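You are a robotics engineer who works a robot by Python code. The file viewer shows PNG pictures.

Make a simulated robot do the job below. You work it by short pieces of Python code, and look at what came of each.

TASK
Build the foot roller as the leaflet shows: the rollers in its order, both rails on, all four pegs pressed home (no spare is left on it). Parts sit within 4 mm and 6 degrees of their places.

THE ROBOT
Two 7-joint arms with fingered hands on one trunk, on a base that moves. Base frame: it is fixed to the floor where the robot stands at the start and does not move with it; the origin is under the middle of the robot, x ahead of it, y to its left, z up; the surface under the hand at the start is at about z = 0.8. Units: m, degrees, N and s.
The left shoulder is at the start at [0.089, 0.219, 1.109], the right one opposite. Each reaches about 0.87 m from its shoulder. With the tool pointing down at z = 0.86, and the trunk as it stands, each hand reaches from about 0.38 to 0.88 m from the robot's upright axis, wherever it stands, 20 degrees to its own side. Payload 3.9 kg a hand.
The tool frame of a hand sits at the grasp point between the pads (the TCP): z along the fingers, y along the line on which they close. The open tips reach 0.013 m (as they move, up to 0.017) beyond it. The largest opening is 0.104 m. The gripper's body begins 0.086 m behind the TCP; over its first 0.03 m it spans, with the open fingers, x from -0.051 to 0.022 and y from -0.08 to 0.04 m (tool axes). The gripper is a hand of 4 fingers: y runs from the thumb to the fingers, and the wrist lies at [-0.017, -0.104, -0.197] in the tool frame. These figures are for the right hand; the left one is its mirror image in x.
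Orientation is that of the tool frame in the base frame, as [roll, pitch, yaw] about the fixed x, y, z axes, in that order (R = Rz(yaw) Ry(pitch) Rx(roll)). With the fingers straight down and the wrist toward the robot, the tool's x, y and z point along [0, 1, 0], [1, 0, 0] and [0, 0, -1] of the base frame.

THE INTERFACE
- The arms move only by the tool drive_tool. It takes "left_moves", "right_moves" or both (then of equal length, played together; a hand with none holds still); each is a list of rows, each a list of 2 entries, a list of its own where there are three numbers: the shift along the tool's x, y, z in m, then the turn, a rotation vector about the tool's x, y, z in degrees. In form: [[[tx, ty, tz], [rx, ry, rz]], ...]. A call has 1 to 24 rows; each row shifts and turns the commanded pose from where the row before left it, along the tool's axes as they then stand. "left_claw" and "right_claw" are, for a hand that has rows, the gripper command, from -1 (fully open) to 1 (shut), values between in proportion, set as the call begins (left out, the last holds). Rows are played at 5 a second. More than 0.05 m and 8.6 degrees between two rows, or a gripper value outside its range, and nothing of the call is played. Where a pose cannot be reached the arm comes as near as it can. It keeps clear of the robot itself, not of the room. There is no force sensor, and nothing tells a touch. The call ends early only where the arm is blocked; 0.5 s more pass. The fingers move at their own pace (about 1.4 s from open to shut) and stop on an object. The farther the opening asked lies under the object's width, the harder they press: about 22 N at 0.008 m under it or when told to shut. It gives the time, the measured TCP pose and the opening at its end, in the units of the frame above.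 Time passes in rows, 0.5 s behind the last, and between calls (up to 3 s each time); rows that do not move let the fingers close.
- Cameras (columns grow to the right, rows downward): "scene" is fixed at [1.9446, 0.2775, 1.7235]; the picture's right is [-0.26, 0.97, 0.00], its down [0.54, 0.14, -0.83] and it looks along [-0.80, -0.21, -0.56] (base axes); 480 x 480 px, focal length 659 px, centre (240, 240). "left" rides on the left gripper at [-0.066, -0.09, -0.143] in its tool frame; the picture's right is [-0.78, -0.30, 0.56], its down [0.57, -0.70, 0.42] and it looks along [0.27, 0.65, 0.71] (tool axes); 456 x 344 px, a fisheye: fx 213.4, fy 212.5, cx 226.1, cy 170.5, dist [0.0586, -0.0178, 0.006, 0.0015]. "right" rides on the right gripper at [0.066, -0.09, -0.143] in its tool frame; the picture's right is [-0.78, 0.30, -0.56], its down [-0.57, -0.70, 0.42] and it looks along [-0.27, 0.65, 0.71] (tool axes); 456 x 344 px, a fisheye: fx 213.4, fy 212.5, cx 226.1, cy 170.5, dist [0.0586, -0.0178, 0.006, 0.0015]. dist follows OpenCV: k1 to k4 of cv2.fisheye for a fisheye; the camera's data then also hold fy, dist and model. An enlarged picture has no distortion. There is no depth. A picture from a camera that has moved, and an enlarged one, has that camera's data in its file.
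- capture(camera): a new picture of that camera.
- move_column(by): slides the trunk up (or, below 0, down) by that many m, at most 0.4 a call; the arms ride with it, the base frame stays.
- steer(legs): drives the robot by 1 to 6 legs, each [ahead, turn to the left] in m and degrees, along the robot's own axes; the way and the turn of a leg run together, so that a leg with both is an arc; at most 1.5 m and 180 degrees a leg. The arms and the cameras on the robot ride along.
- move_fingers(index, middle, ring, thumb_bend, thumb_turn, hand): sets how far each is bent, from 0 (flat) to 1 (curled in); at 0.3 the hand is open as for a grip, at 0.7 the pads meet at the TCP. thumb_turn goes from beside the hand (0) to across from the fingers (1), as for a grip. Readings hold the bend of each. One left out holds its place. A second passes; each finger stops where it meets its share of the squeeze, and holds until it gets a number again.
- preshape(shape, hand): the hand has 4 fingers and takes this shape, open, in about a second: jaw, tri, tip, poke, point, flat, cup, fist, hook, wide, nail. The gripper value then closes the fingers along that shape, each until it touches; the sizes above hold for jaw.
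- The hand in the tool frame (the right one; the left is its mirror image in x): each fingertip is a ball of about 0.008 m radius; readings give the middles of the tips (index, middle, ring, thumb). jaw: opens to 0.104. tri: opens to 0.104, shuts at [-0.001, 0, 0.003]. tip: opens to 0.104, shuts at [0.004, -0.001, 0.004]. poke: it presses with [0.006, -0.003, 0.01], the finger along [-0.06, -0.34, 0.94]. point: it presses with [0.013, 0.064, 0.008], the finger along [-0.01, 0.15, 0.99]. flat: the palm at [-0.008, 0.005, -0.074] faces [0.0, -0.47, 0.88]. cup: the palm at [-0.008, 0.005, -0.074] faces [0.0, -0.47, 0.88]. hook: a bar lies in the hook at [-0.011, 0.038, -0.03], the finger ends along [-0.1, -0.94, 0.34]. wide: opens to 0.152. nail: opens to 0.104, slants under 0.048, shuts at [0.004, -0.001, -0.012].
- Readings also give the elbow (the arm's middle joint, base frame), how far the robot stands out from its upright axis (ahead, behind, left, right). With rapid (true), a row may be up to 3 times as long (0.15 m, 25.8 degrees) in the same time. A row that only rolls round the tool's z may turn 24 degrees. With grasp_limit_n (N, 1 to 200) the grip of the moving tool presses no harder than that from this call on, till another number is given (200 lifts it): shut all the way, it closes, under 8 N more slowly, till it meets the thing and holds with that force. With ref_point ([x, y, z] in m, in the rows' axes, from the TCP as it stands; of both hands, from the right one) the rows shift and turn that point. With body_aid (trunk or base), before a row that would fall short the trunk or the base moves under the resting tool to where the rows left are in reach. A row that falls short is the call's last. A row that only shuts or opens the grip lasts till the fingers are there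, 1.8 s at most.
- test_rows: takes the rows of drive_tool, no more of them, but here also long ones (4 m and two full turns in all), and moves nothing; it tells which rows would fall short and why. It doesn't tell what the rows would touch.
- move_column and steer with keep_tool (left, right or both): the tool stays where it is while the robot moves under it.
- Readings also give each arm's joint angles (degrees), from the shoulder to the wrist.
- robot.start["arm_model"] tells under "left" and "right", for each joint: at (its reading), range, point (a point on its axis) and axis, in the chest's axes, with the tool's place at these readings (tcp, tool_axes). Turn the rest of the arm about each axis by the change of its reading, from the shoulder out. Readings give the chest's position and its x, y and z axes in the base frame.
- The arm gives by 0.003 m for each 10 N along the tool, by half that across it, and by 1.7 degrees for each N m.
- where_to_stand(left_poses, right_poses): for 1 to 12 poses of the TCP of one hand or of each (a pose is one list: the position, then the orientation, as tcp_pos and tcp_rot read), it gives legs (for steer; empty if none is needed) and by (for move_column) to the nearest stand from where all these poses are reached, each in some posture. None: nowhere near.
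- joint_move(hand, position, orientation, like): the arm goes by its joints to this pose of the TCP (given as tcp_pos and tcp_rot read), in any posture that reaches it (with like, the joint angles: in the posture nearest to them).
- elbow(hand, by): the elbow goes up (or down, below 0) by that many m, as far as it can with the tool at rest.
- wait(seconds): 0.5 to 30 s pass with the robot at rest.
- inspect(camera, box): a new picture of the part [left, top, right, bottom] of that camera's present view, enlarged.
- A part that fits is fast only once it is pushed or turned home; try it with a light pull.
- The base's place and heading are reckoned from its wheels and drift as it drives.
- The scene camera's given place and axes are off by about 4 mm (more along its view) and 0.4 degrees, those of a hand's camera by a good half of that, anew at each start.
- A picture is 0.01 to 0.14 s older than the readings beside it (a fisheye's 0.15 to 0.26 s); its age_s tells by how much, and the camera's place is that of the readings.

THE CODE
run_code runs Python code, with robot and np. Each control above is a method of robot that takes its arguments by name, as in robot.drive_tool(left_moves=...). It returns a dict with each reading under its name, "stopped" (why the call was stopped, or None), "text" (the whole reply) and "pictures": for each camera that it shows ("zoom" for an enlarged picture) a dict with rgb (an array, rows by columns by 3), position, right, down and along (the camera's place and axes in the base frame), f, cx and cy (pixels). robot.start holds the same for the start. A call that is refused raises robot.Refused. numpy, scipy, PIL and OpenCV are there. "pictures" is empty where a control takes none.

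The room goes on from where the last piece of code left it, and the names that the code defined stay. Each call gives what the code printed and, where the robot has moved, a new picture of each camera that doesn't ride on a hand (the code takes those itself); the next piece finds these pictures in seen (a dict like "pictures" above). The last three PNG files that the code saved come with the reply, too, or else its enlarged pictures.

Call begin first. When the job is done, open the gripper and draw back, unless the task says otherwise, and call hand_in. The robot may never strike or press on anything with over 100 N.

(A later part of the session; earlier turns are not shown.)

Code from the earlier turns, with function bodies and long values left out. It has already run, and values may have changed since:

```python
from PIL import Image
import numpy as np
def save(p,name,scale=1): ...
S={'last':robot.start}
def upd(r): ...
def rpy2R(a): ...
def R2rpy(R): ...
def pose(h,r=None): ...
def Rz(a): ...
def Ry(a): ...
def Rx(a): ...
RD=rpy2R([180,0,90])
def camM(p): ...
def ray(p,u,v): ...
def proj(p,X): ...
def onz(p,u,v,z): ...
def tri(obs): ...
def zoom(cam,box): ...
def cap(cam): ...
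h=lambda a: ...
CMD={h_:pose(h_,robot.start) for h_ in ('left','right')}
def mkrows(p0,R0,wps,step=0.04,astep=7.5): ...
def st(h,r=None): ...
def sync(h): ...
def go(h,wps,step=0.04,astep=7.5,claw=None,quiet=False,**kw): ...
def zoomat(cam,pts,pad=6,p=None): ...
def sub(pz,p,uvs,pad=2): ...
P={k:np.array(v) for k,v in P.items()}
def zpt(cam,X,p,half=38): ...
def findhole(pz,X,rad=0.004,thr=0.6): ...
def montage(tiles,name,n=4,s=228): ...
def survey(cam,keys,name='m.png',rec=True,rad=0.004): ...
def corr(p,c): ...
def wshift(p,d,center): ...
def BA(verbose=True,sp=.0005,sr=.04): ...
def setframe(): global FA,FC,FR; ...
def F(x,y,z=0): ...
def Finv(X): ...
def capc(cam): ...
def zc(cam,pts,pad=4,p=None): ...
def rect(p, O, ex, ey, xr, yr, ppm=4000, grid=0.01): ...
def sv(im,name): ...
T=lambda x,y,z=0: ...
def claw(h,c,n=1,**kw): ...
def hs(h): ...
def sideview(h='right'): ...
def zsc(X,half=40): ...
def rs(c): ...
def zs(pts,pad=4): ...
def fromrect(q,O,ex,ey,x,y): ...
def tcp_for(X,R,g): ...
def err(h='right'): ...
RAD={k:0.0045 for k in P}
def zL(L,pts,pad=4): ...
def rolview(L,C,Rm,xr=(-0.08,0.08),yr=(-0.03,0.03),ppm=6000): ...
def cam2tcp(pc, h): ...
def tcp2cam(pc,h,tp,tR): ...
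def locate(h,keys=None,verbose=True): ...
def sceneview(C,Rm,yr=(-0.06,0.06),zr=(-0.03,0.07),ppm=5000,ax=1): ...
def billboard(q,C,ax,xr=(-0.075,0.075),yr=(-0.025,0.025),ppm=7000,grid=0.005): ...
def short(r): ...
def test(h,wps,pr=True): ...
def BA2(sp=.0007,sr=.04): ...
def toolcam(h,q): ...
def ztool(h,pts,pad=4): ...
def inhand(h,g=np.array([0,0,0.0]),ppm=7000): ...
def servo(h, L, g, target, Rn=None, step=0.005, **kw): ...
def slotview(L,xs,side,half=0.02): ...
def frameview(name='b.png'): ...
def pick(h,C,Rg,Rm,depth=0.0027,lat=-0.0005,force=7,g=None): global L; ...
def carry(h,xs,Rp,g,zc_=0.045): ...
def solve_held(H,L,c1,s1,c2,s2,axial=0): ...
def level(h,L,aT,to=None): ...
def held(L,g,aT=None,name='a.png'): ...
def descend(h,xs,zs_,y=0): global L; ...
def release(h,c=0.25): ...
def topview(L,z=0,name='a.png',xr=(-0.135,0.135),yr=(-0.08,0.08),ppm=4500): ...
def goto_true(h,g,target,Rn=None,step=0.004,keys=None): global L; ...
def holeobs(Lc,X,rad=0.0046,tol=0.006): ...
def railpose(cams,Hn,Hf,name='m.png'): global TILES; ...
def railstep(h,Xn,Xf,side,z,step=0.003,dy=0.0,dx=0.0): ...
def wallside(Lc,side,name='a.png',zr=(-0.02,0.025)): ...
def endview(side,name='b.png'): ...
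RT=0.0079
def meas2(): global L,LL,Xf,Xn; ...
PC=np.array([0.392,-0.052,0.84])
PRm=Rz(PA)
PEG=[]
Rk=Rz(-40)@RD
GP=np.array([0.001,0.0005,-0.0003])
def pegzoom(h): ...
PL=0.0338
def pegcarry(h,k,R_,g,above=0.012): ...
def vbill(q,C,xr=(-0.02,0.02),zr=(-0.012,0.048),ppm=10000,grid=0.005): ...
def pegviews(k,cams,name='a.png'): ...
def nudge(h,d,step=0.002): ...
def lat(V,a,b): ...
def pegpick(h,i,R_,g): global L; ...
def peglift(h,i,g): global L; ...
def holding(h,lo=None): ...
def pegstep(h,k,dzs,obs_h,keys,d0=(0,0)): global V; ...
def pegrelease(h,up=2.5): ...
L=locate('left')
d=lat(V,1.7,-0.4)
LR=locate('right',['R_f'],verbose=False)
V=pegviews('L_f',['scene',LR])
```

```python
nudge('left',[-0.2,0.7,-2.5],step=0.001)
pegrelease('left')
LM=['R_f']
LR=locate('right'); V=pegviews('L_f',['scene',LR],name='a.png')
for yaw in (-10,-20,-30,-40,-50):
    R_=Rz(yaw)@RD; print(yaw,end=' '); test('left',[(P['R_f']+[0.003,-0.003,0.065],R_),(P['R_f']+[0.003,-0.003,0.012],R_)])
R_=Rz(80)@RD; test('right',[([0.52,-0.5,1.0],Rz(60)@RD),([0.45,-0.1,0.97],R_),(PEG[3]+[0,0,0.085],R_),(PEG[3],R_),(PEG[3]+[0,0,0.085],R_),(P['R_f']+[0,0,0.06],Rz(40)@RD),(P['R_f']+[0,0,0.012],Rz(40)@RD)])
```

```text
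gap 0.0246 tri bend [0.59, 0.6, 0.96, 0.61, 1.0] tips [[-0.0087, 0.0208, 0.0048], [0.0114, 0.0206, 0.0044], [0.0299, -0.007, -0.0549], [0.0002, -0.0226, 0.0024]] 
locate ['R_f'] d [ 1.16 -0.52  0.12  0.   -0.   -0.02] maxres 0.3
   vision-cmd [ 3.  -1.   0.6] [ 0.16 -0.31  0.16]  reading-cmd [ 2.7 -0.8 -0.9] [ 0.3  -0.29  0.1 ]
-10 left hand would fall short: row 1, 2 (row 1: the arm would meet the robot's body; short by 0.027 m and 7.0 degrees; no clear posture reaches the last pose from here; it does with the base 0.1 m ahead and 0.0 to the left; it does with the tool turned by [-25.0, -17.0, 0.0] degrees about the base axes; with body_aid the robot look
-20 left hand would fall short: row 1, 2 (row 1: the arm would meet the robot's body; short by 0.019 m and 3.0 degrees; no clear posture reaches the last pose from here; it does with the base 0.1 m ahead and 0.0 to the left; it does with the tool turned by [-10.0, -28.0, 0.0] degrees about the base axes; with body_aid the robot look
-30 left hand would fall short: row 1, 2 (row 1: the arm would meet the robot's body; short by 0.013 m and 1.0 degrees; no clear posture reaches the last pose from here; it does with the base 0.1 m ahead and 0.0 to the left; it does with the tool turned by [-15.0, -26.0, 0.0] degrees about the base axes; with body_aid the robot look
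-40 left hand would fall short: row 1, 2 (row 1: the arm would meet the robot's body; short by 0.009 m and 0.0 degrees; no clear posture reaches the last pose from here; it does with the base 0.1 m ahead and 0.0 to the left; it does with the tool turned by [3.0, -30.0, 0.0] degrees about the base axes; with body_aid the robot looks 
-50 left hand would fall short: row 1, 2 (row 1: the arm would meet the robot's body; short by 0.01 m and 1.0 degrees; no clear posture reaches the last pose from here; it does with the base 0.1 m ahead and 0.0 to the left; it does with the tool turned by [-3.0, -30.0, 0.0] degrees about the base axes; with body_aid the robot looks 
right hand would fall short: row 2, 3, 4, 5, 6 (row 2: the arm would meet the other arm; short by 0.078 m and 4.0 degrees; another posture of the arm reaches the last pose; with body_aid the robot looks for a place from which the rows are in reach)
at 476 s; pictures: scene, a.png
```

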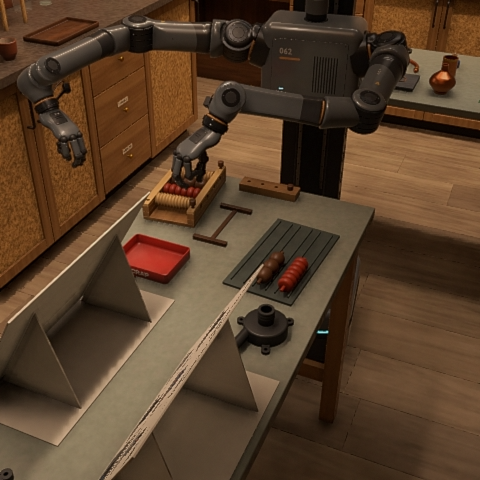

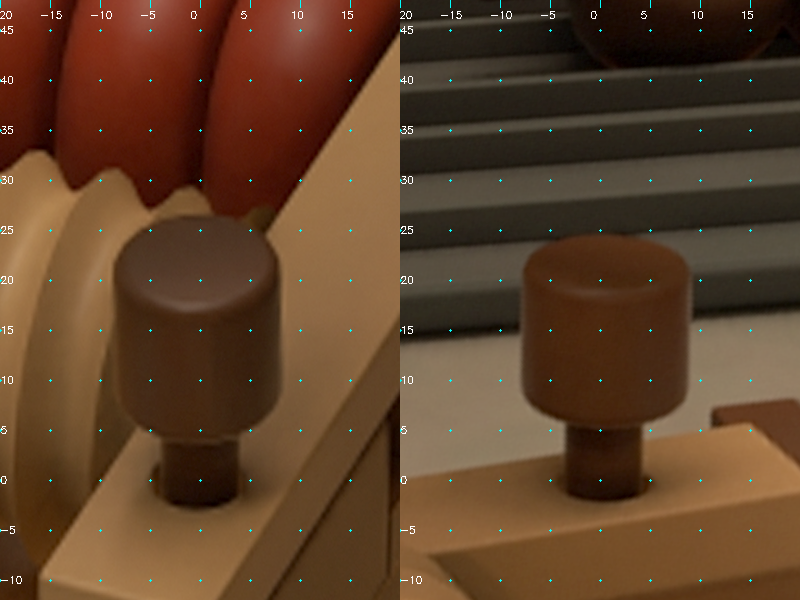

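```python
go('left',[(CMD['left'][0]+[0,0,0.06],None),([0.58,0.34,1.0],Rz(-50)@RD)],step=0.03)
Rq=Rz(80)@RD; GPr=np.array([-0.001,0.0005,-0.0003])
path=[([0.52,-0.54,1.0],Rz(60)@RD),([0.50,-0.25,0.99],Rq),(PEG[3]+[0,0,0.12],Rq)]
if test('right',path+[(PEG[3],Rq),(PEG[3]+[0,0,0.085],Rq),([0.5,-0.15,0.93],Rq),(P['R_f']+[0,0,0.06],Rz(30)@RD),(P['R_f']+[0,0,0.012],Rz(30)@RD)]):
    go('right',path,step=0.025,claw=0.5); upd(robot.wait(seconds=0.5)); L=locate('right'); save(L['cap'],'r.png',2)
    q=zL(L,[PC+PRm@[x,y,0] for x in (-0.07,0.085) for y in (-0.025,0.025)]); sv(rect(q,PEG[3],PRm[:,0],PRm[:,1],(-0.14,0.03),(-0.03,0.03),ppm=6000),'a.png')
```

```text
left t 480.5 pos [0.5834, 0.3398, 1.0002] rot [179.8, 0.1, 39.7] gap 0.0246 | J [38.4, 75.3, -12.8, 98.1, 100.0, -80.9, -23.5] elb [0.2039, 0.4833, 1.0708] stop: None
   err mm [ 3.4 -0.2  0.2] deg [-0.2176 -0.0514 -0.2998]
every row is in reach
right t 487.3 pos [0.4071, 0.0132, 0.9602] rot [-179.7, 0.0, 170.2] gap 0.0248 | J [73.4, 66.4, -57.9, 137.0, 93.6, -57.2, 7.2] elb [0.2964, -0.4247, 1.127] stop: None
   err mm [-0.7821 -0.936   3.1846] deg [-0.2955  0.0516  0.2   ]
locate [] d [0. 0. 0. 0. 0. 0.] maxres None
   vision-cmd [ 0.  -0.4  3.5] [-0.12 -0.03  0.2 ]  reading-cmd [-0.9 -1.4  3.1] [-0.12 -0.08  0.2 ]
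at 488 s; pictures: scene, r.png, a.png
```

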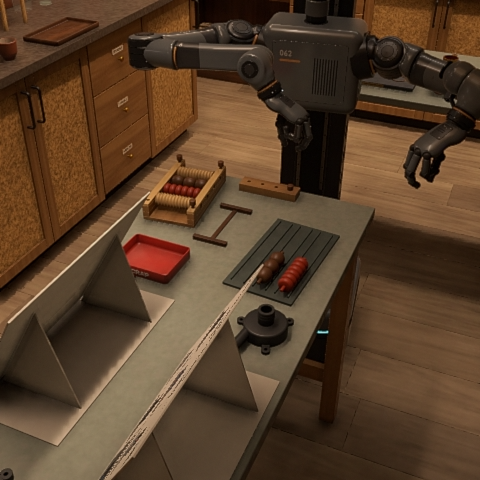

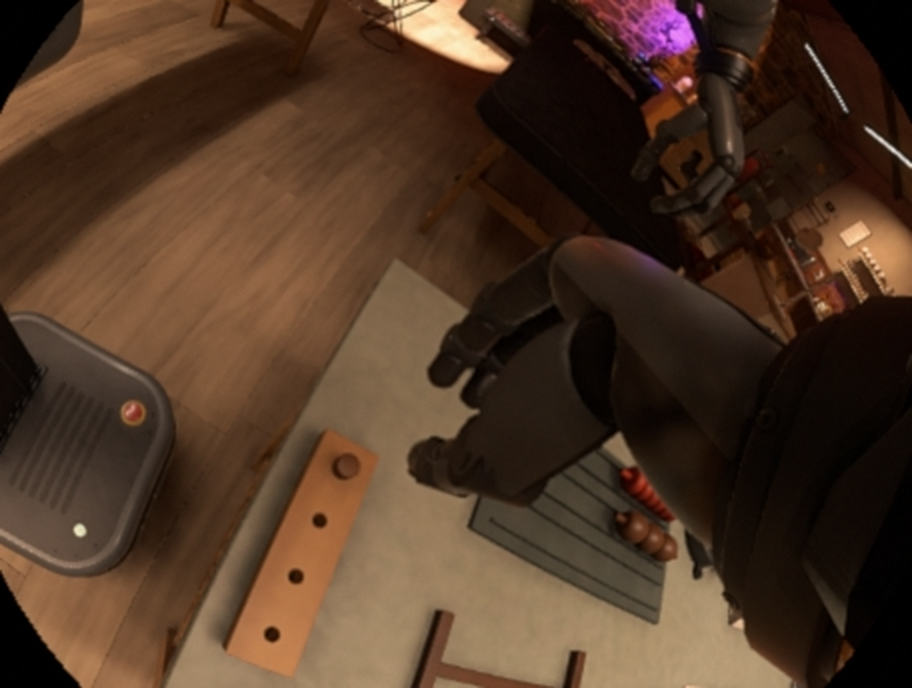

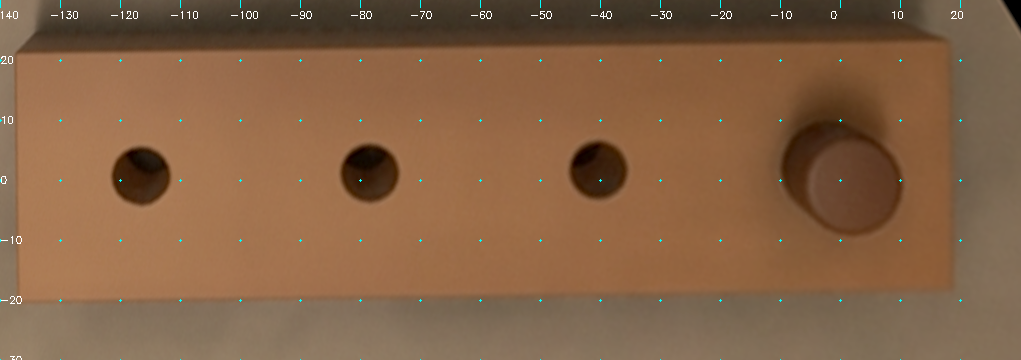

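```python
TILES=[]
for i in range(3):
    X0=np.array([PEG[i][0],PEG[i][1]+(0.0015 if i<2 else 0.0003),0.8223])
    o=[holeobs(c,X0,rad=0.005) for c in (L,'scene')]; o=[x for x in o if x]
    if len(o)==2:
        X,e=tri(o); print(X,e,onz(*o[0],0.8223),onz(*o[1],0.8223)); P['H%d'%i]=onz(*o[1],0.8223); RAD['H%d'%i]=0.005
montage(TILES,'m.png',n=6)
PEG[3]=P['H2']+(P['H2']-P['H0'])/2; PEG[3][2]=0.8368; print(PEG[3])
LM=['H0','H1','H2']
pegpick('right',3,Rq,GPr)
```

```text
[ 0.3941 -0.1034  0.8237] [0.0004, 0.0004] [ 0.3944 -0.1031  0.8223] [ 0.3917 -0.1044  0.8223]
[ 0.3992 -0.0637  0.8237] [0.0005, 0.0005] [ 0.3994 -0.0632  0.8223] [ 0.3968 -0.0647  0.8223]
[ 0.4043 -0.0241  0.8238] [0.0004, 0.0004] [ 0.4046 -0.0234  0.8223] [ 0.402  -0.025   0.8223]
[0.4071 0.0147 0.8368]
locate ['H0', 'H1', 'H2'] d [-3.31 -1.03 -0.75 -0.01  0.01  0.01] maxres 0.6
   vision-cmd [-0.6 -1.7  2.3] [-0.13 -0.08  0.17]  reading-cmd [ 3.1 -2.   3. ] [-0.1   0.02  0.2 ]
2 left to go mm [-0.3 -0.4  1.2] gap 0.0248
2 left to go mm [ 1.3  0.7 -0.4] gap 0.0248
2 left to go mm [-0.9  0.3  0.2] gap 0.0248
at 495 s; pictures: scene, m.png, b.png
```

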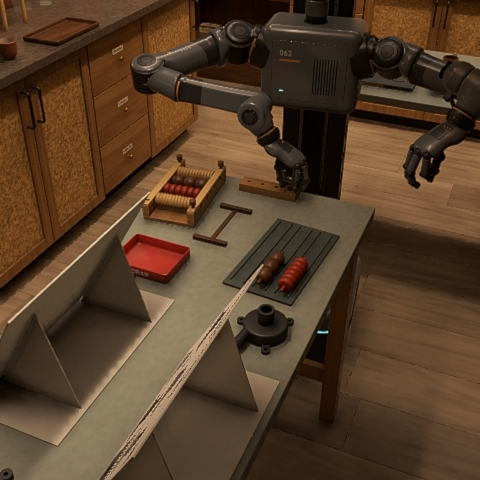

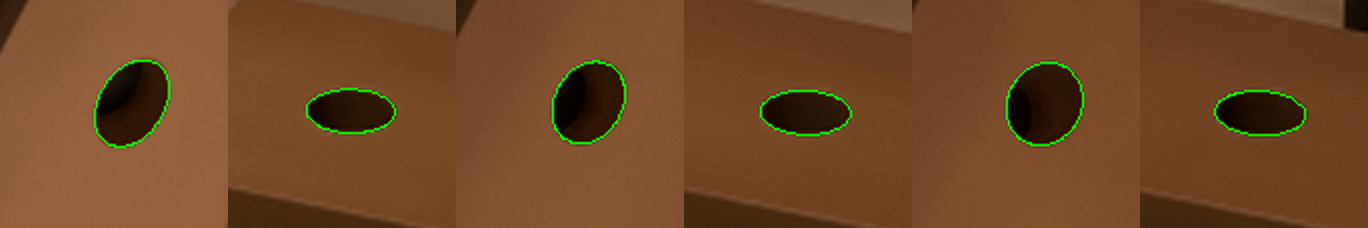

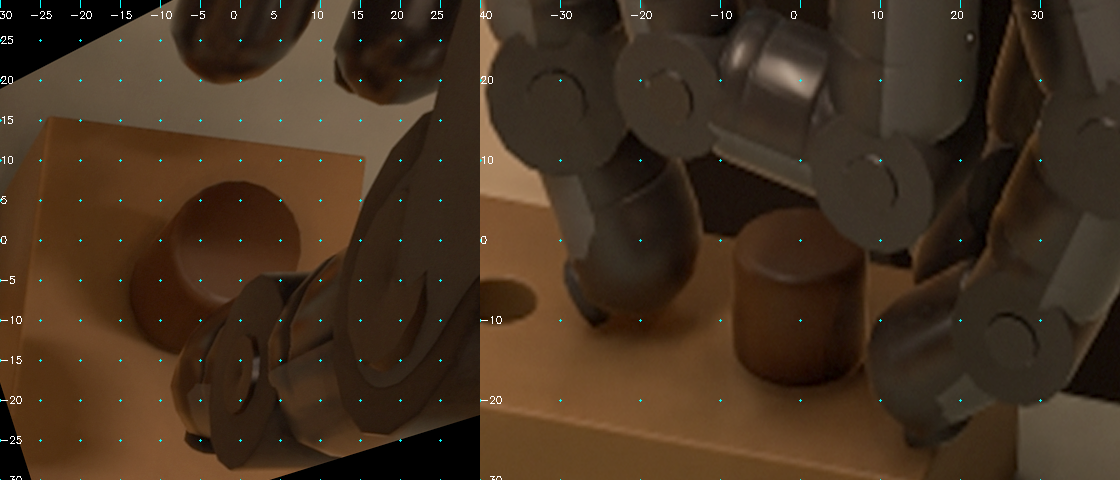

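```python
nudge('right',[-1.6,-0.5,0.3])
q=ztool('right',[[0,0.025,0.0],[0,-0.025,0],[0.02,0,0],[-0.02,0,0.01]])
a=rect(q,np.array([0,0,-0.0008]),np.array([1.,0,0]),np.array([0,1.,0]),(-0.03,0.03),(-0.03,0.03),ppm=8000,grid=0.005)
b=sceneview(PEG[3],Rz(10),yr=(-0.04,0.04),zr=(-0.03,0.03),ppm=8000)
sv(np.hstack([a[:480],b[:480]]),'b.png')
```

```text
at 496 s; pictures: scene, b.png
```

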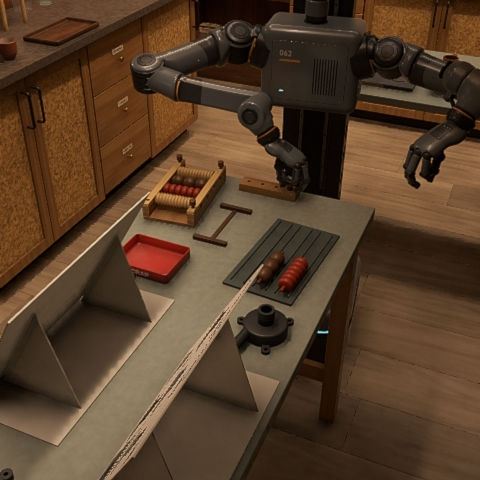

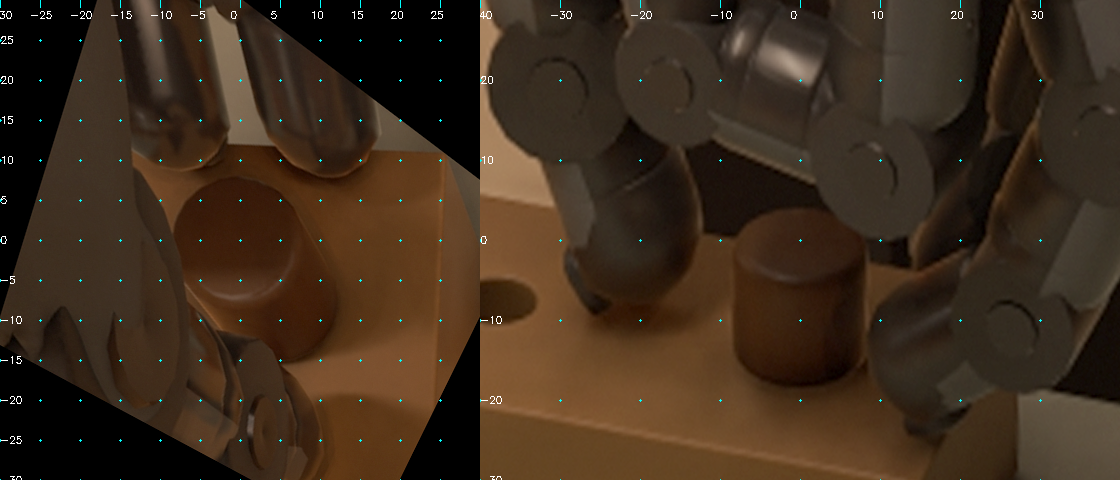

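```python
peglift('right',3,GPr)
go('right',([CMD['right'][0][0],CMD['right'][0][1],0.928],None),step=0.008,quiet=True); holding('right')
Rq2=Rz(20)@RD; t=tcp_for(P['R_f']+[0,0,PL+0.04],Rq2,GPr)
go('right',[([0.5,-0.15,0.928],Rz(60)@RD),(t,Rq2)],step=0.015,astep=4,quiet=True); hs('right'); holding('right')
if test('left',([0.66,0.02,0.91],Rz(-100)@RD)):
    go('left',[([0.64,0.08,0.98],Rz(-100)@RD),([0.66,0.02,0.91],Rz(-100)@RD)],step=0.025)
upd(robot.wait(seconds=0.5))
LM=['R_f']; L=locate('right')
goto_true('right',GPr,P['R_f']+[0,0,PL+0.011],step=0.005)
LL=locate('left'); save(LL['cap'],'l.png',2)
V=pegviews('R_f',['scene',LL,L]); print([v[1] for v in V])
```

```text
gap 0.0062 tri bend [0.67, 0.67, 0.95, 0.66, 1.0] tips [[0.0088, 0.0104, 0.0052], [-0.0104, 0.0117, 0.0038], [-0.0304, -0.0066, -0.054], [-0.0005, -0.0155, 0.0027]] 
gap 0.0058 tri bend [0.67, 0.67, 1.0, 0.67, 1.0] tips [[0.0088, 0.0104, 0.0052], [-0.011, 0.0124, 0.0042], [-0.0299, -0.0063, -0.0609], [0.0004, -0.0142, 0.0024]] 
gap 0.0064 tri bend [0.67, 0.67, 1.0, 0.67, 1.0] tips [[0.0088, 0.0104, 0.0052], [-0.0112, 0.011, 0.0047], [-0.0304, -0.0065, -0.0606], [0.0004, -0.0142, 0.0024]] 
gap 0.0071 tri bend [0.68, 0.67, 1.0, 0.67, 1.0] tips [[0.0078, 0.0097, 0.0037], [-0.0117, 0.012, 0.0034], [-0.0304, -0.0065, -0.0606], [0.0004, -0.0142, 0.0024]] 
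every row is in reach
left t 513.0 pos [0.6617, 0.0201, 0.9076] rot [-180.0, 0.1, -10.2] gap 0.0246 | J [72.9, 24.5, -39.2, 56.1, 93.2, -88.6, -60.3] elb [0.3766, 0.2561, 1.0535] stop: None
   err mm [ 1.7  0.1 -2.4] deg [ 0.0175  0.0985 -0.2   ]
locate ['R_f'] d [ 0.08  0.02  0.04  0.   -0.   -0.  ] maxres 0.0
   vision-cmd [ 2.6 -1.5  1.1] [ 0.22 -0.02 -0.15]  reading-cmd [ 2.4 -1.3  2. ] [ 0.22 -0.03 -0.1 ]
1 left to go mm [ 0.4 -0.8 -1.1] gap 0.0071
locate ['R_f'] d [-0.07 -0.3   0.73 -0.02  0.   -0.  ] maxres 0.3
   vision-cmd [-0.3 -0.2 -3.9] [-0.14 -0.01 -0.06]  reading-cmd [ 1.9  0.1 -2.5] [ 0.02  0.1  -0.2 ]
[array([-0.4064,  0.9137,  0.    ]), array([-0.9999,  0.0118,  0.    ]), array([-0.2517, -0.9678,  0.    ])]
at 516 s; pictures: scene, b.png, l.png, a.png
```

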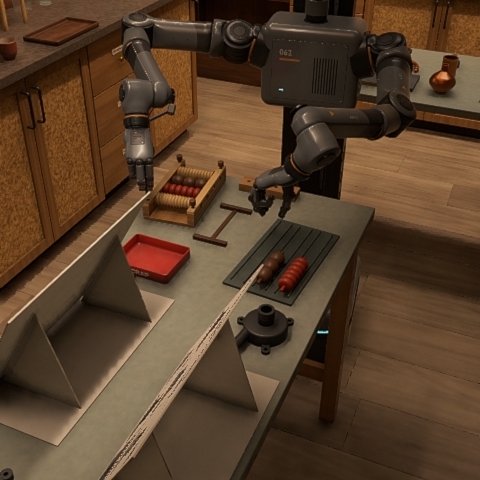

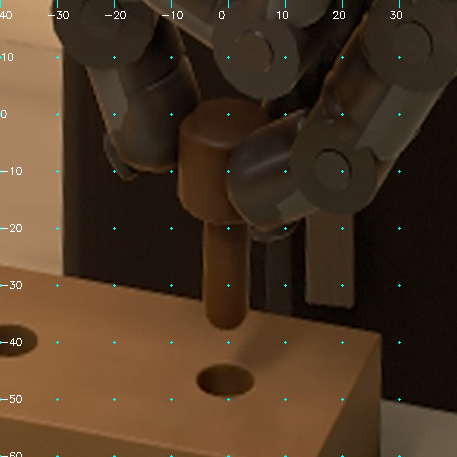

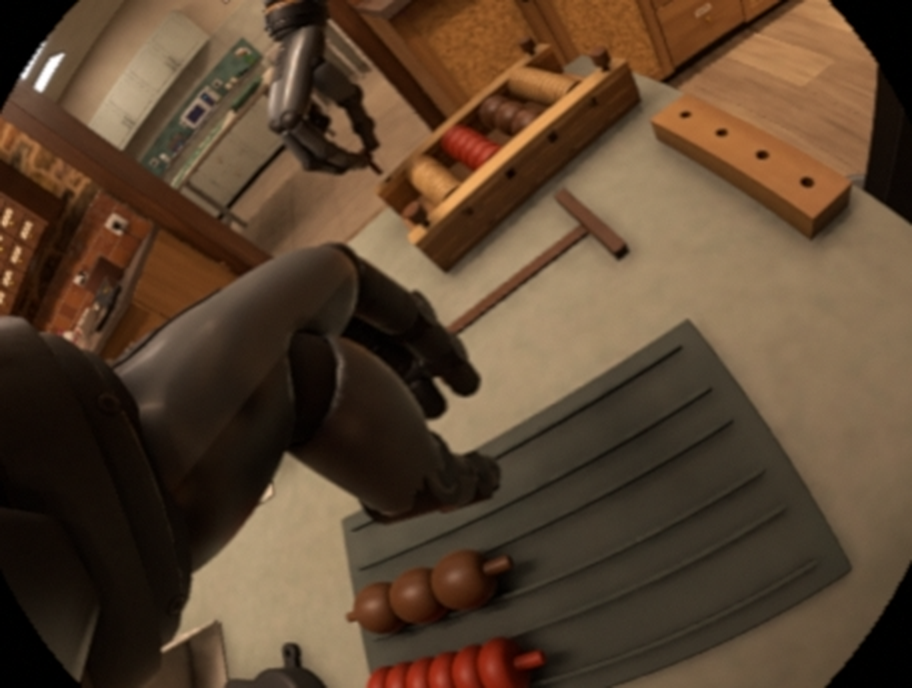

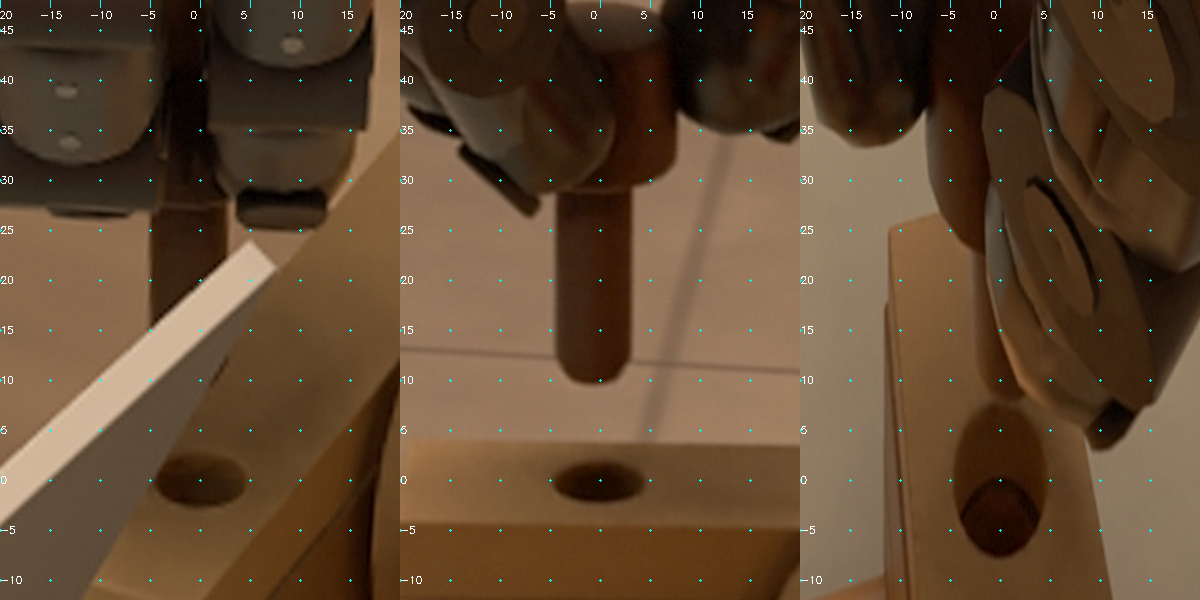

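```python
d=lat(V,-1.4,-0.6); print(d); nudge('right',[-d[0],-d[1],-8]); hs('right')
LL=locate('left',verbose=False); L=locate('right',verbose=False)
V=pegviews('R_f',['scene',LL,L])
```

```text
[ 0.585 -1.272]
gap 0.0071 tri bend [0.68, 0.67, 1.0, 0.67, 1.0] tips [[0.0078, 0.0097, 0.0037], [-0.0117, 0.012, 0.0034], [-0.0304, -0.0065, -0.0606], [0.0004, -0.0142, 0.0024]]
at 518 s; pictures: scene, a.png
```

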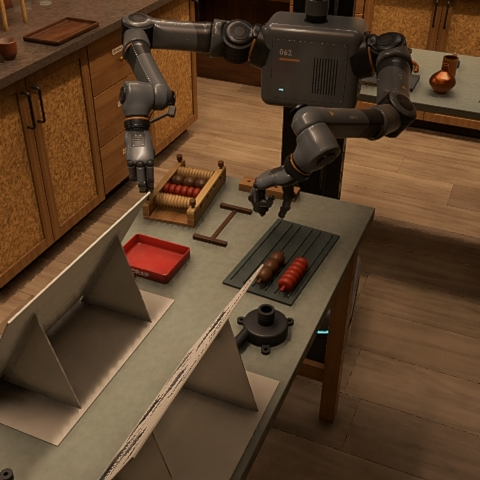

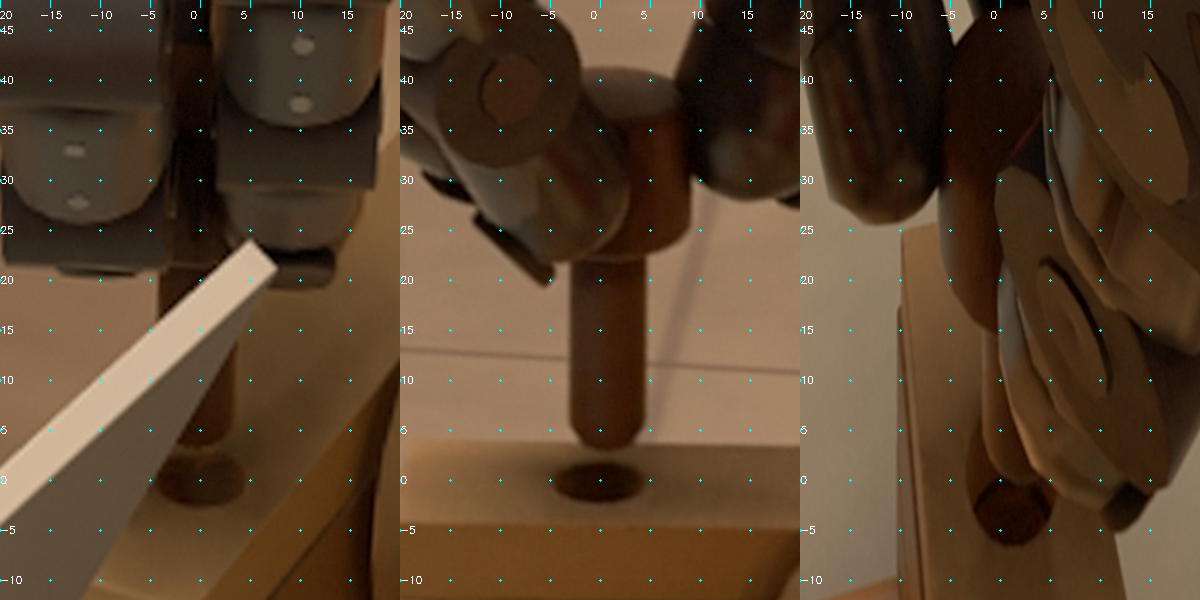

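```python
d=lat(V,-0.5,0.8); print(d)
pegstep('right','R_f',(7,6,4),'left',['H0','H1','H2'],d0=(-d[0],-d[1]))
```

```text
[-0.8108 -0.9079]
[ 1.6 -2.2  1.1]
[ 2.3 -0.2  4.5]
[2.5 0.4 4.3]
at 523 s; pictures: scene, a.png
```

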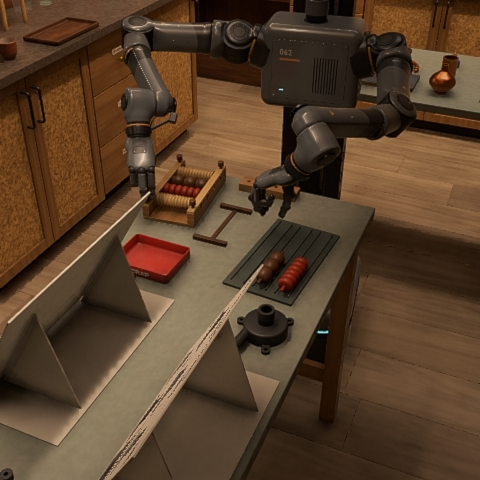

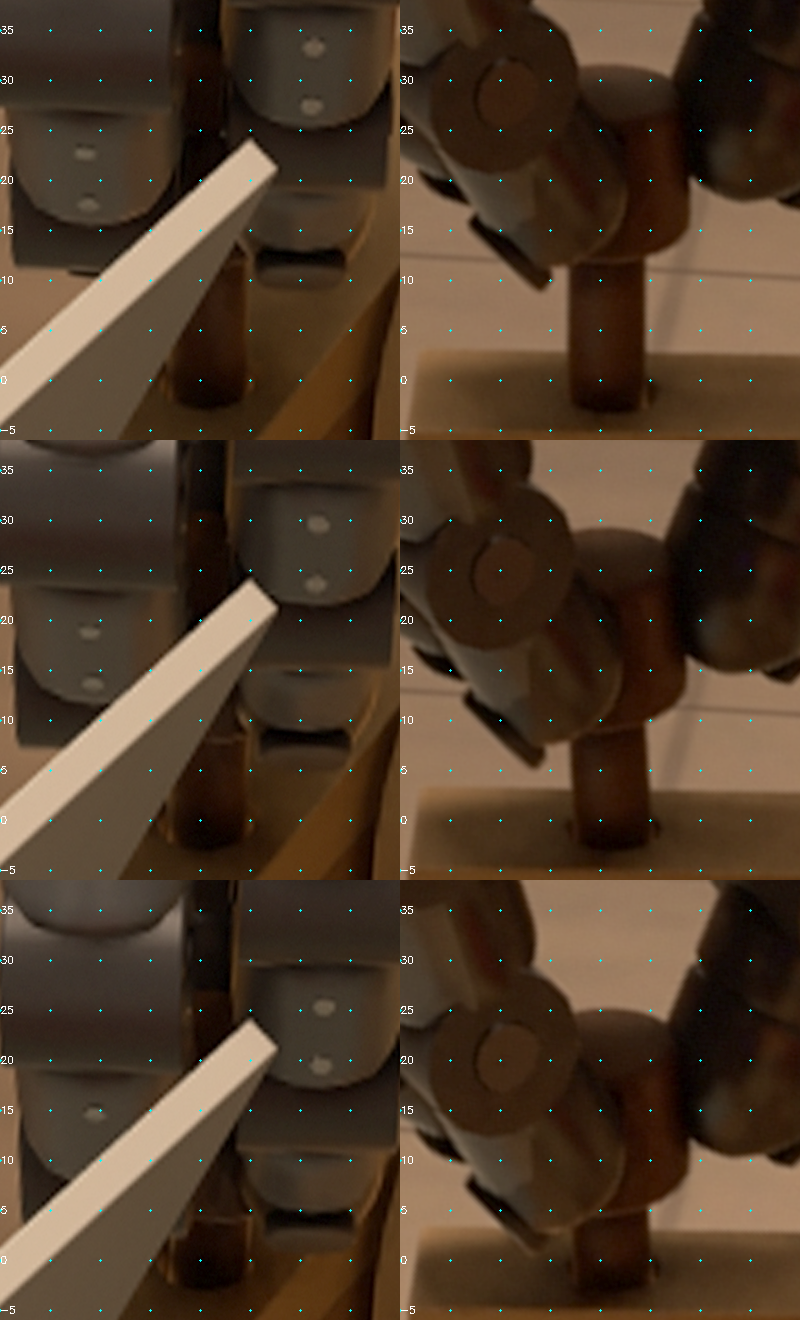

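```python
nudge('right',[-0.3,-0.5,-1.5],step=0.001)
pegrelease('right')
go('right',([0.56,-0.26,0.96],Rz(90)@RD),step=0.02,astep=6)
upd(robot.preshape(shape='poke',hand='right')); upd(robot.wait(seconds=1)); hs('right')
p_,R_=pose('right')
q=zs([p_+[0,y,z] for y in (-0.08,0.08) for z in (-0.03,0.11)]); sv(rect(q,p_,R_[:,1],-R_[:,2],(-0.08,0.08),(-0.03,0.11),ppm=5000),'a.png')
frameview()
```

```text
gap 0.0256 tri bend [0.6, 0.6, 0.96, 0.61, 1.0] tips [[0.0091, 0.0216, 0.0044], [-0.0108, 0.0214, 0.0034], [-0.0304, -0.0073, -0.055], [0.0004, -0.0219, 0.0029]] 
right t 532.5 pos [0.5636, -0.2608, 0.9625] rot [179.8, 0.2, -179.7] gap 0.0259 | J [63.6, 77.4, -48.0, 93.1, 125.2, -81.5, -59.7] elb [0.2402, -0.4682, 1.1265] stop: None
   err mm [ 3.6 -0.8  2.5] deg [ 0.2005 -0.1995  0.3003]
gap 0.0001 poke bend [0.71, 0.93, 0.95, 1.0, 1.0] tips [[0.0068, 0.0004, 0.0021], [-0.011, -0.0041, -0.0462], [-0.0295, -0.0066, -0.0537], [0.0067, -0.004, -0.0395]]
at 535 s; pictures: scene, a.png, b.png
```

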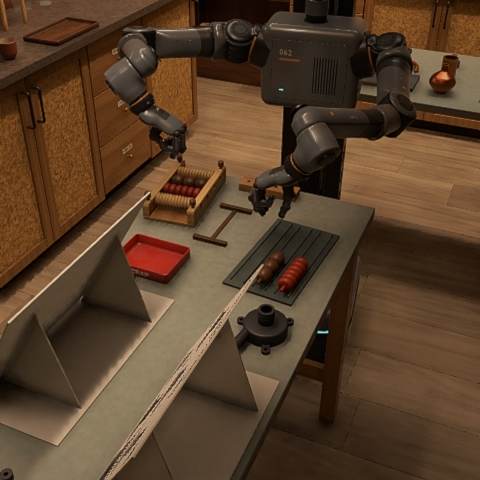

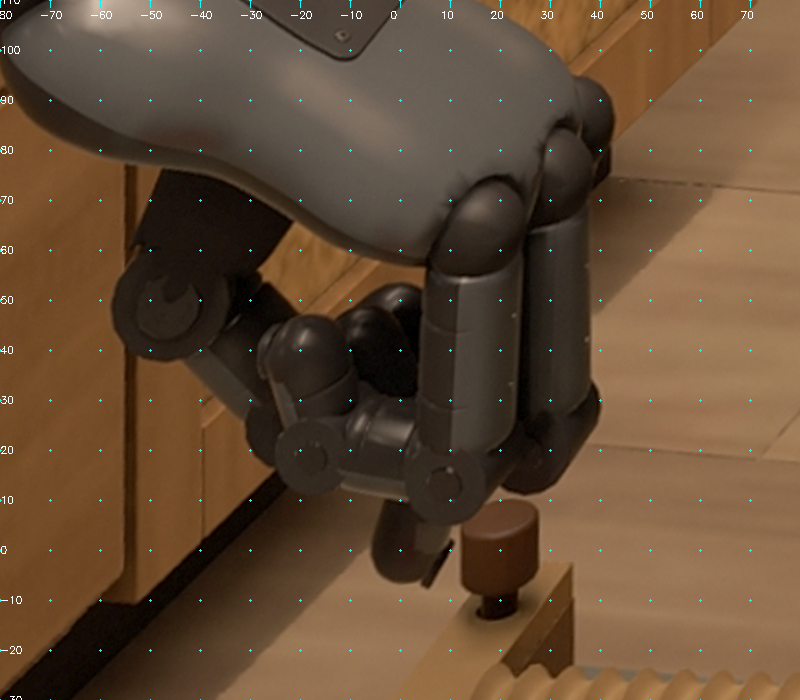

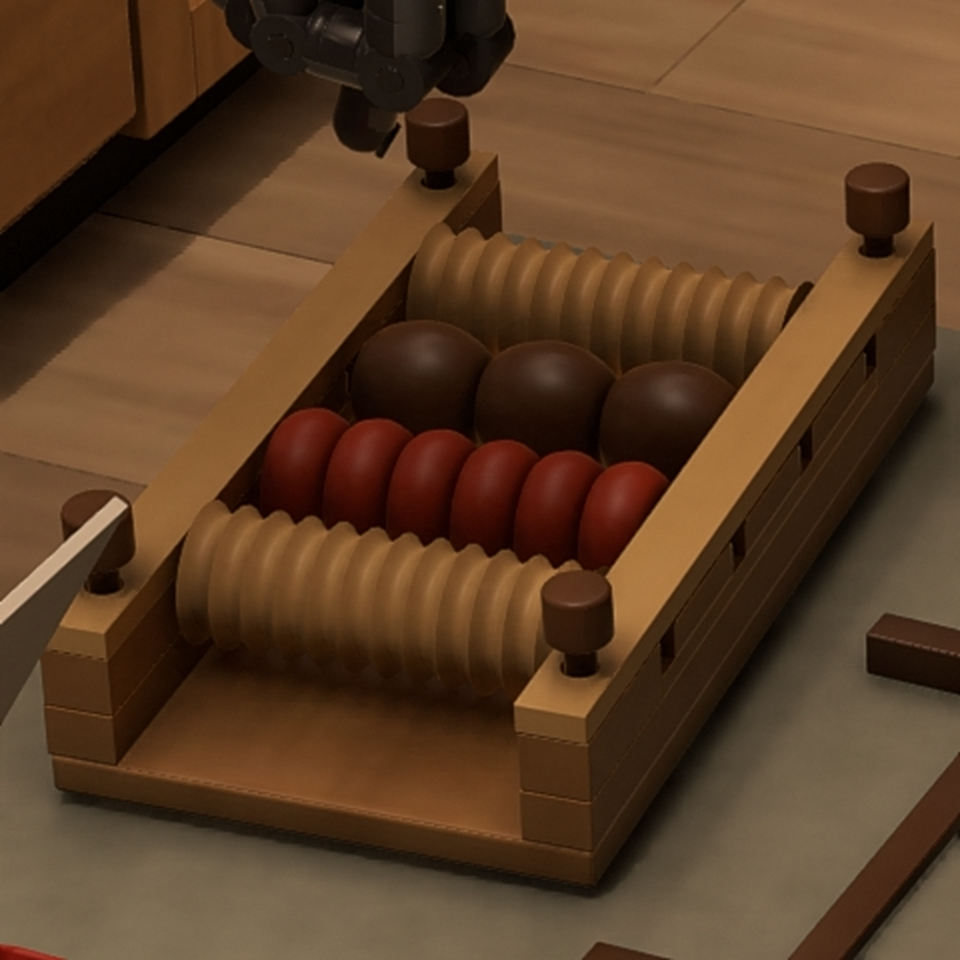

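```python
Rpk=Rz(80)@Ry(-20)@RD; GT=np.array([0.0068,0.0004,0.0021])
HOL={'L_f':F(0.108,0.061,RT),'R_f':F(0.108,-0.061,RT),'L_n':F(-0.108,0.061,RT),'R_n':F(-0.108,-0.061,RT)}
for k in HOL:
    print(k,end=' '); test('right',[(tcp_for(HOL[k]+[0,0,0.07],Rpk,GT),Rpk),(tcp_for(HOL[k]+[0,0,0.005],Rpk,GT),Rpk)])
def over(k,R_,hgt=0.036):
    t=tcp_for(HOL[k]+[0,0,hgt],R_,GT); e=np.array(err('right')[0])/1000
    go('right',[([*CMD['right'][0][:2],max(CMD['right'][0][2],0.92)],None),(t-e+[0,0,0.035],R_)],step=0.02,astep=5,quiet=True)
    go('right',(t-e,R_),step=0.008,quiet=True); upd(robot.wait(seconds=0.5)); print(err('right'))
    p_,R2=pose('right'); print('tip by reading',(p_+R2@GT-HOL[k])*1000)
over('L_f',Rpk)
LM=['H0','H1','H2']; LL=locate('left'); V=pegviews('L_f',['scene',LL]); print([v[1] for v in V])
```

```text
L_f every row is in reach
R_f every row is in reach
L_n every row is in reach
R_n every row is in reach
(array([ 1.4, -1.9,  0.7]), array([ 0.3 , -0.05, -0.1 ]))
tip by reading [-2.3698 -0.8483 34.5962]
locate ['H0', 'H1', 'H2'] d [-1.69  0.66  0.1   0.02  0.01 -0.01] maxres 0.7
   vision-cmd [-0.9  1.5 -3. ] [-0.1  -0.   -0.12]  reading-cmd [ 1.8  0.3 -2.4] [ 0.02  0.1  -0.2 ]
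[array([-0.3343,  0.9425,  0.    ]), array([-1.    , -0.0003,  0.    ])]
at 539 s; pictures: scene, a.png
```

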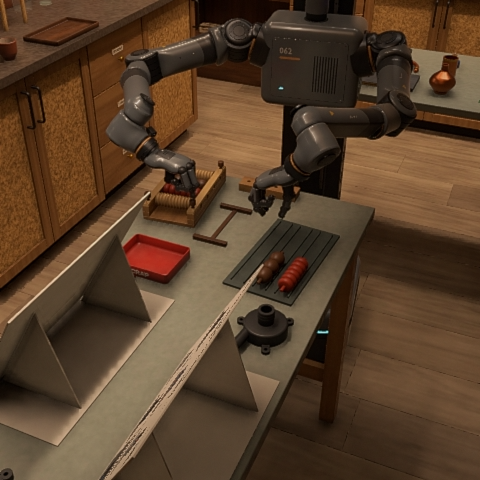

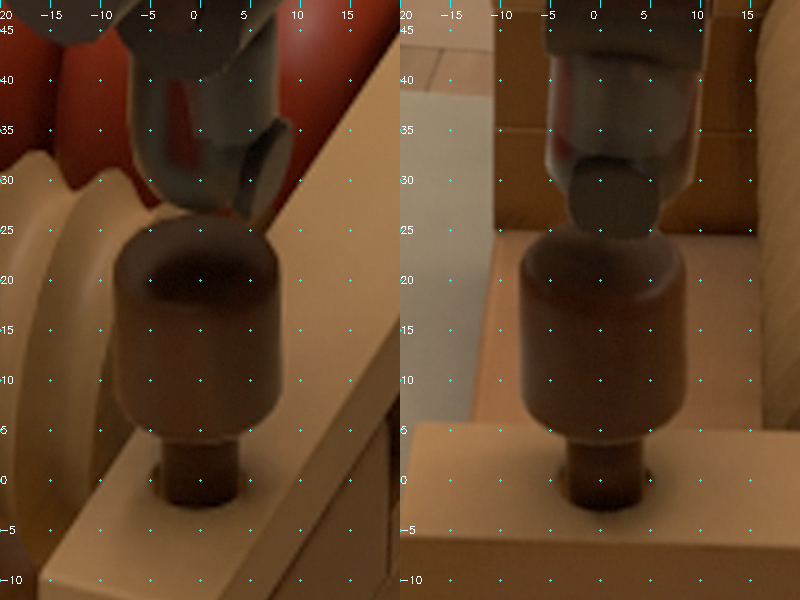

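```python
def pressview(k,cams):
    C=HOL[k]; pts=[C+[x,y,z] for x in (-0.015,0.015) for y in (-0.015,0.015) for z in (-0.008,0.035)]; ims=[]
    for c in cams:
        q=zs(pts,pad=2) if c=='scene' else zL(c,pts,pad=2); im,_=vbill(q,C,xr=(-0.016,0.016),zr=(-0.01,0.032)); ims.append(im[:420,:320])
    return np.vstack(ims)
def press(k,dzs,d0=(0,0),name='a.png'):
    ims=[]
    for i,dz in enumerate(dzs):
        nudge('right',[d0[0]*(i==0),d0[1]*(i==0),-dz],step=0.0015); r=S['last']
        print('err',*err('right'),'index',r['right_fingertips'][0],r['right_bend'][0],r['stopped'])
        ims.append(pressview(k,['scene',LL]))
    sv(np.hstack(ims),name)
nudge('right',[1.6,-1.5,0])
press('L_f',(9,5,4))
```

```text
err [ 0.7 -0.2  5.6] [ 0.39 -0.07 -0.1 ] index [0.0065, -0.0001, 0.003] 0.71 None
err [ 1.5 -0.9  8.4] [ 0.61 -0.01 -0.  ] index [0.0065, -0.0001, 0.003] 0.71 None
err [ 1.5 -1.  10.4] [ 0.69 -0.12  0.  ] index [0.0065, -0.0001, 0.003] 0.71 None
at 545 s; pictures: scene, a.png
```

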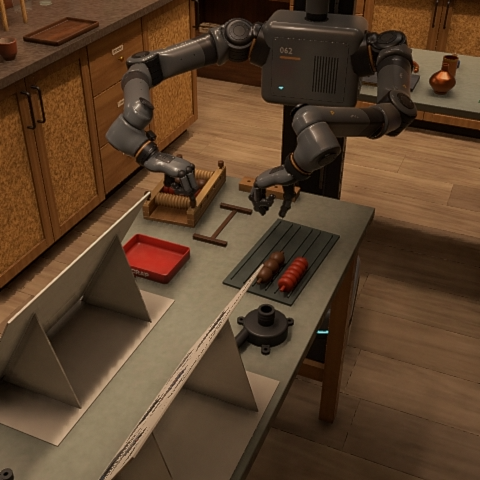

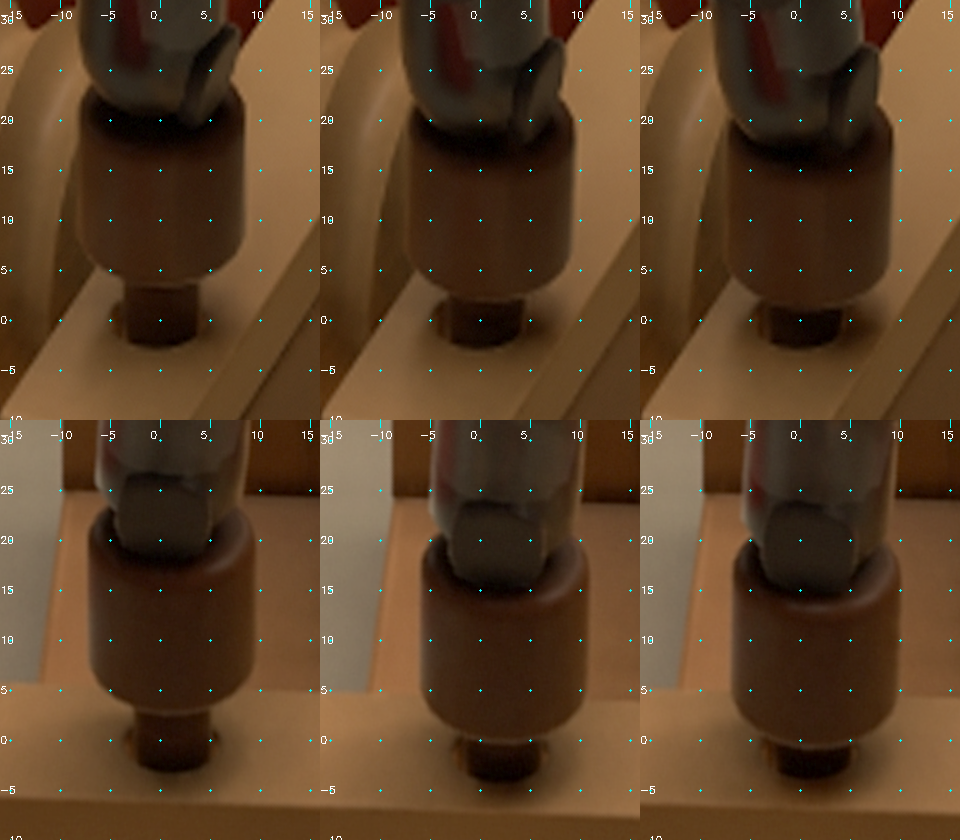

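```python
press('L_f',(1,3,3),d0=(0.3,-1.5))
```

```text
err [ 1.8 -0.2 11.7] [ 0.75 -0.34 -0.1 ] index [0.0074, 0.0008, 0.0027] 0.7 None
err [ 0.7 -1.  10.1] [ 0.59 -0.1   0.  ] index [0.0064, 0.0023, 0.0035] 0.7 None
err [ 1.9  0.1 11.6] [ 0.57 -0.2   0.  ] index [0.0064, 0.0023, 0.0035] 0.7 None
at 549 s; pictures: scene, a.png
```

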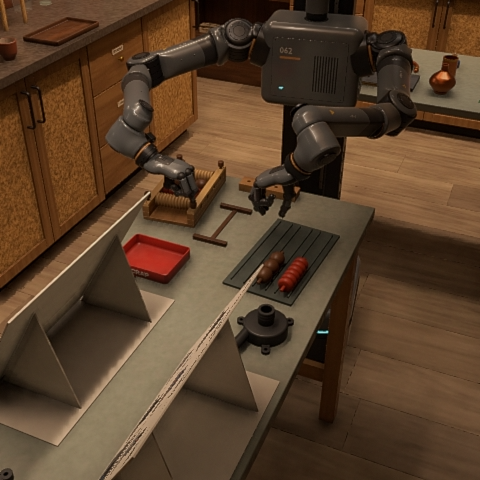

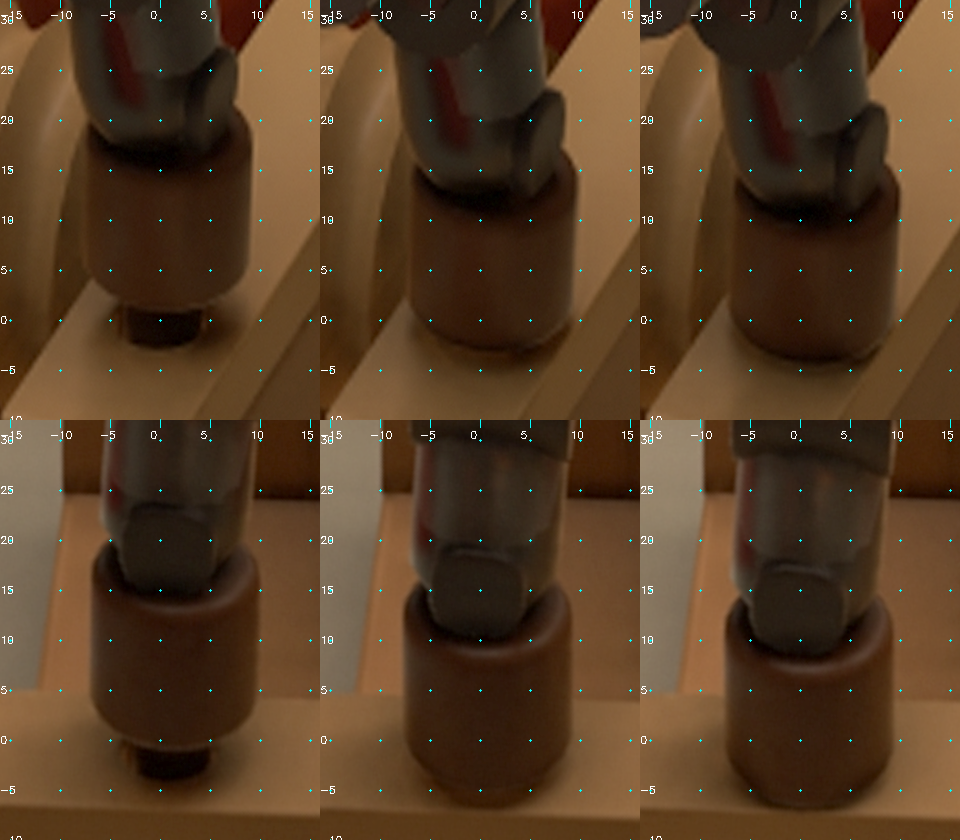

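```python
press('L_f',(2.5,),d0=(0,0),name='b.png')
a=np.array(Image.open('b.png'))
go('right',(CMD['right'][0]+[0,0,0.03],None),step=0.004,quiet=True); upd(robot.wait(seconds=0.5)); hs('right')
LL=locate('left')
sv(np.hstack([a,pressview('L_f',['scene',LL])]),'b.png')
def gapview(k,Lc,name='a.png'):
    C=HOL[k]; q=zL(Lc,[C+[x,y,z] for x in (-0.02,0.02) for y in (-0.012,0.012) for z in (-0.012,0.02)],pad=2)
    im,_=vbill(q,C,xr=(-0.025,0.025),zr=(-0.02,0.025),ppm=14000); 
    if name: sv(im,name)
    return im
_=gapview('L_f',LL)
```

```text
err [ 1.9 -0.2 13.9] [ 0.83 -0.45 -0.2 ] index [0.0072, 0.003, 0.0051] 0.69 None
gap 0.0001 poke bend [0.71, 0.93, 0.95, 1.0, 1.0] tips [[0.0074, -0.0003, 0.0026], [-0.011, -0.0041, -0.0462], [-0.0295, -0.0066, -0.0537], [0.0073, -0.0048, -0.04]] 
locate ['H0', 'H1', 'H2'] d [-1.57  0.4   1.05  0.01  0.03 -0.  ] maxres 0.8
   vision-cmd [-1.   1.  -3.4] [-0.08  0.08 -0.16]  reading-cmd [ 0.9  0.8 -2.4] [-0.2   0.03 -0.1 ]
at 553 s; pictures: scene, b.png, a.png
```

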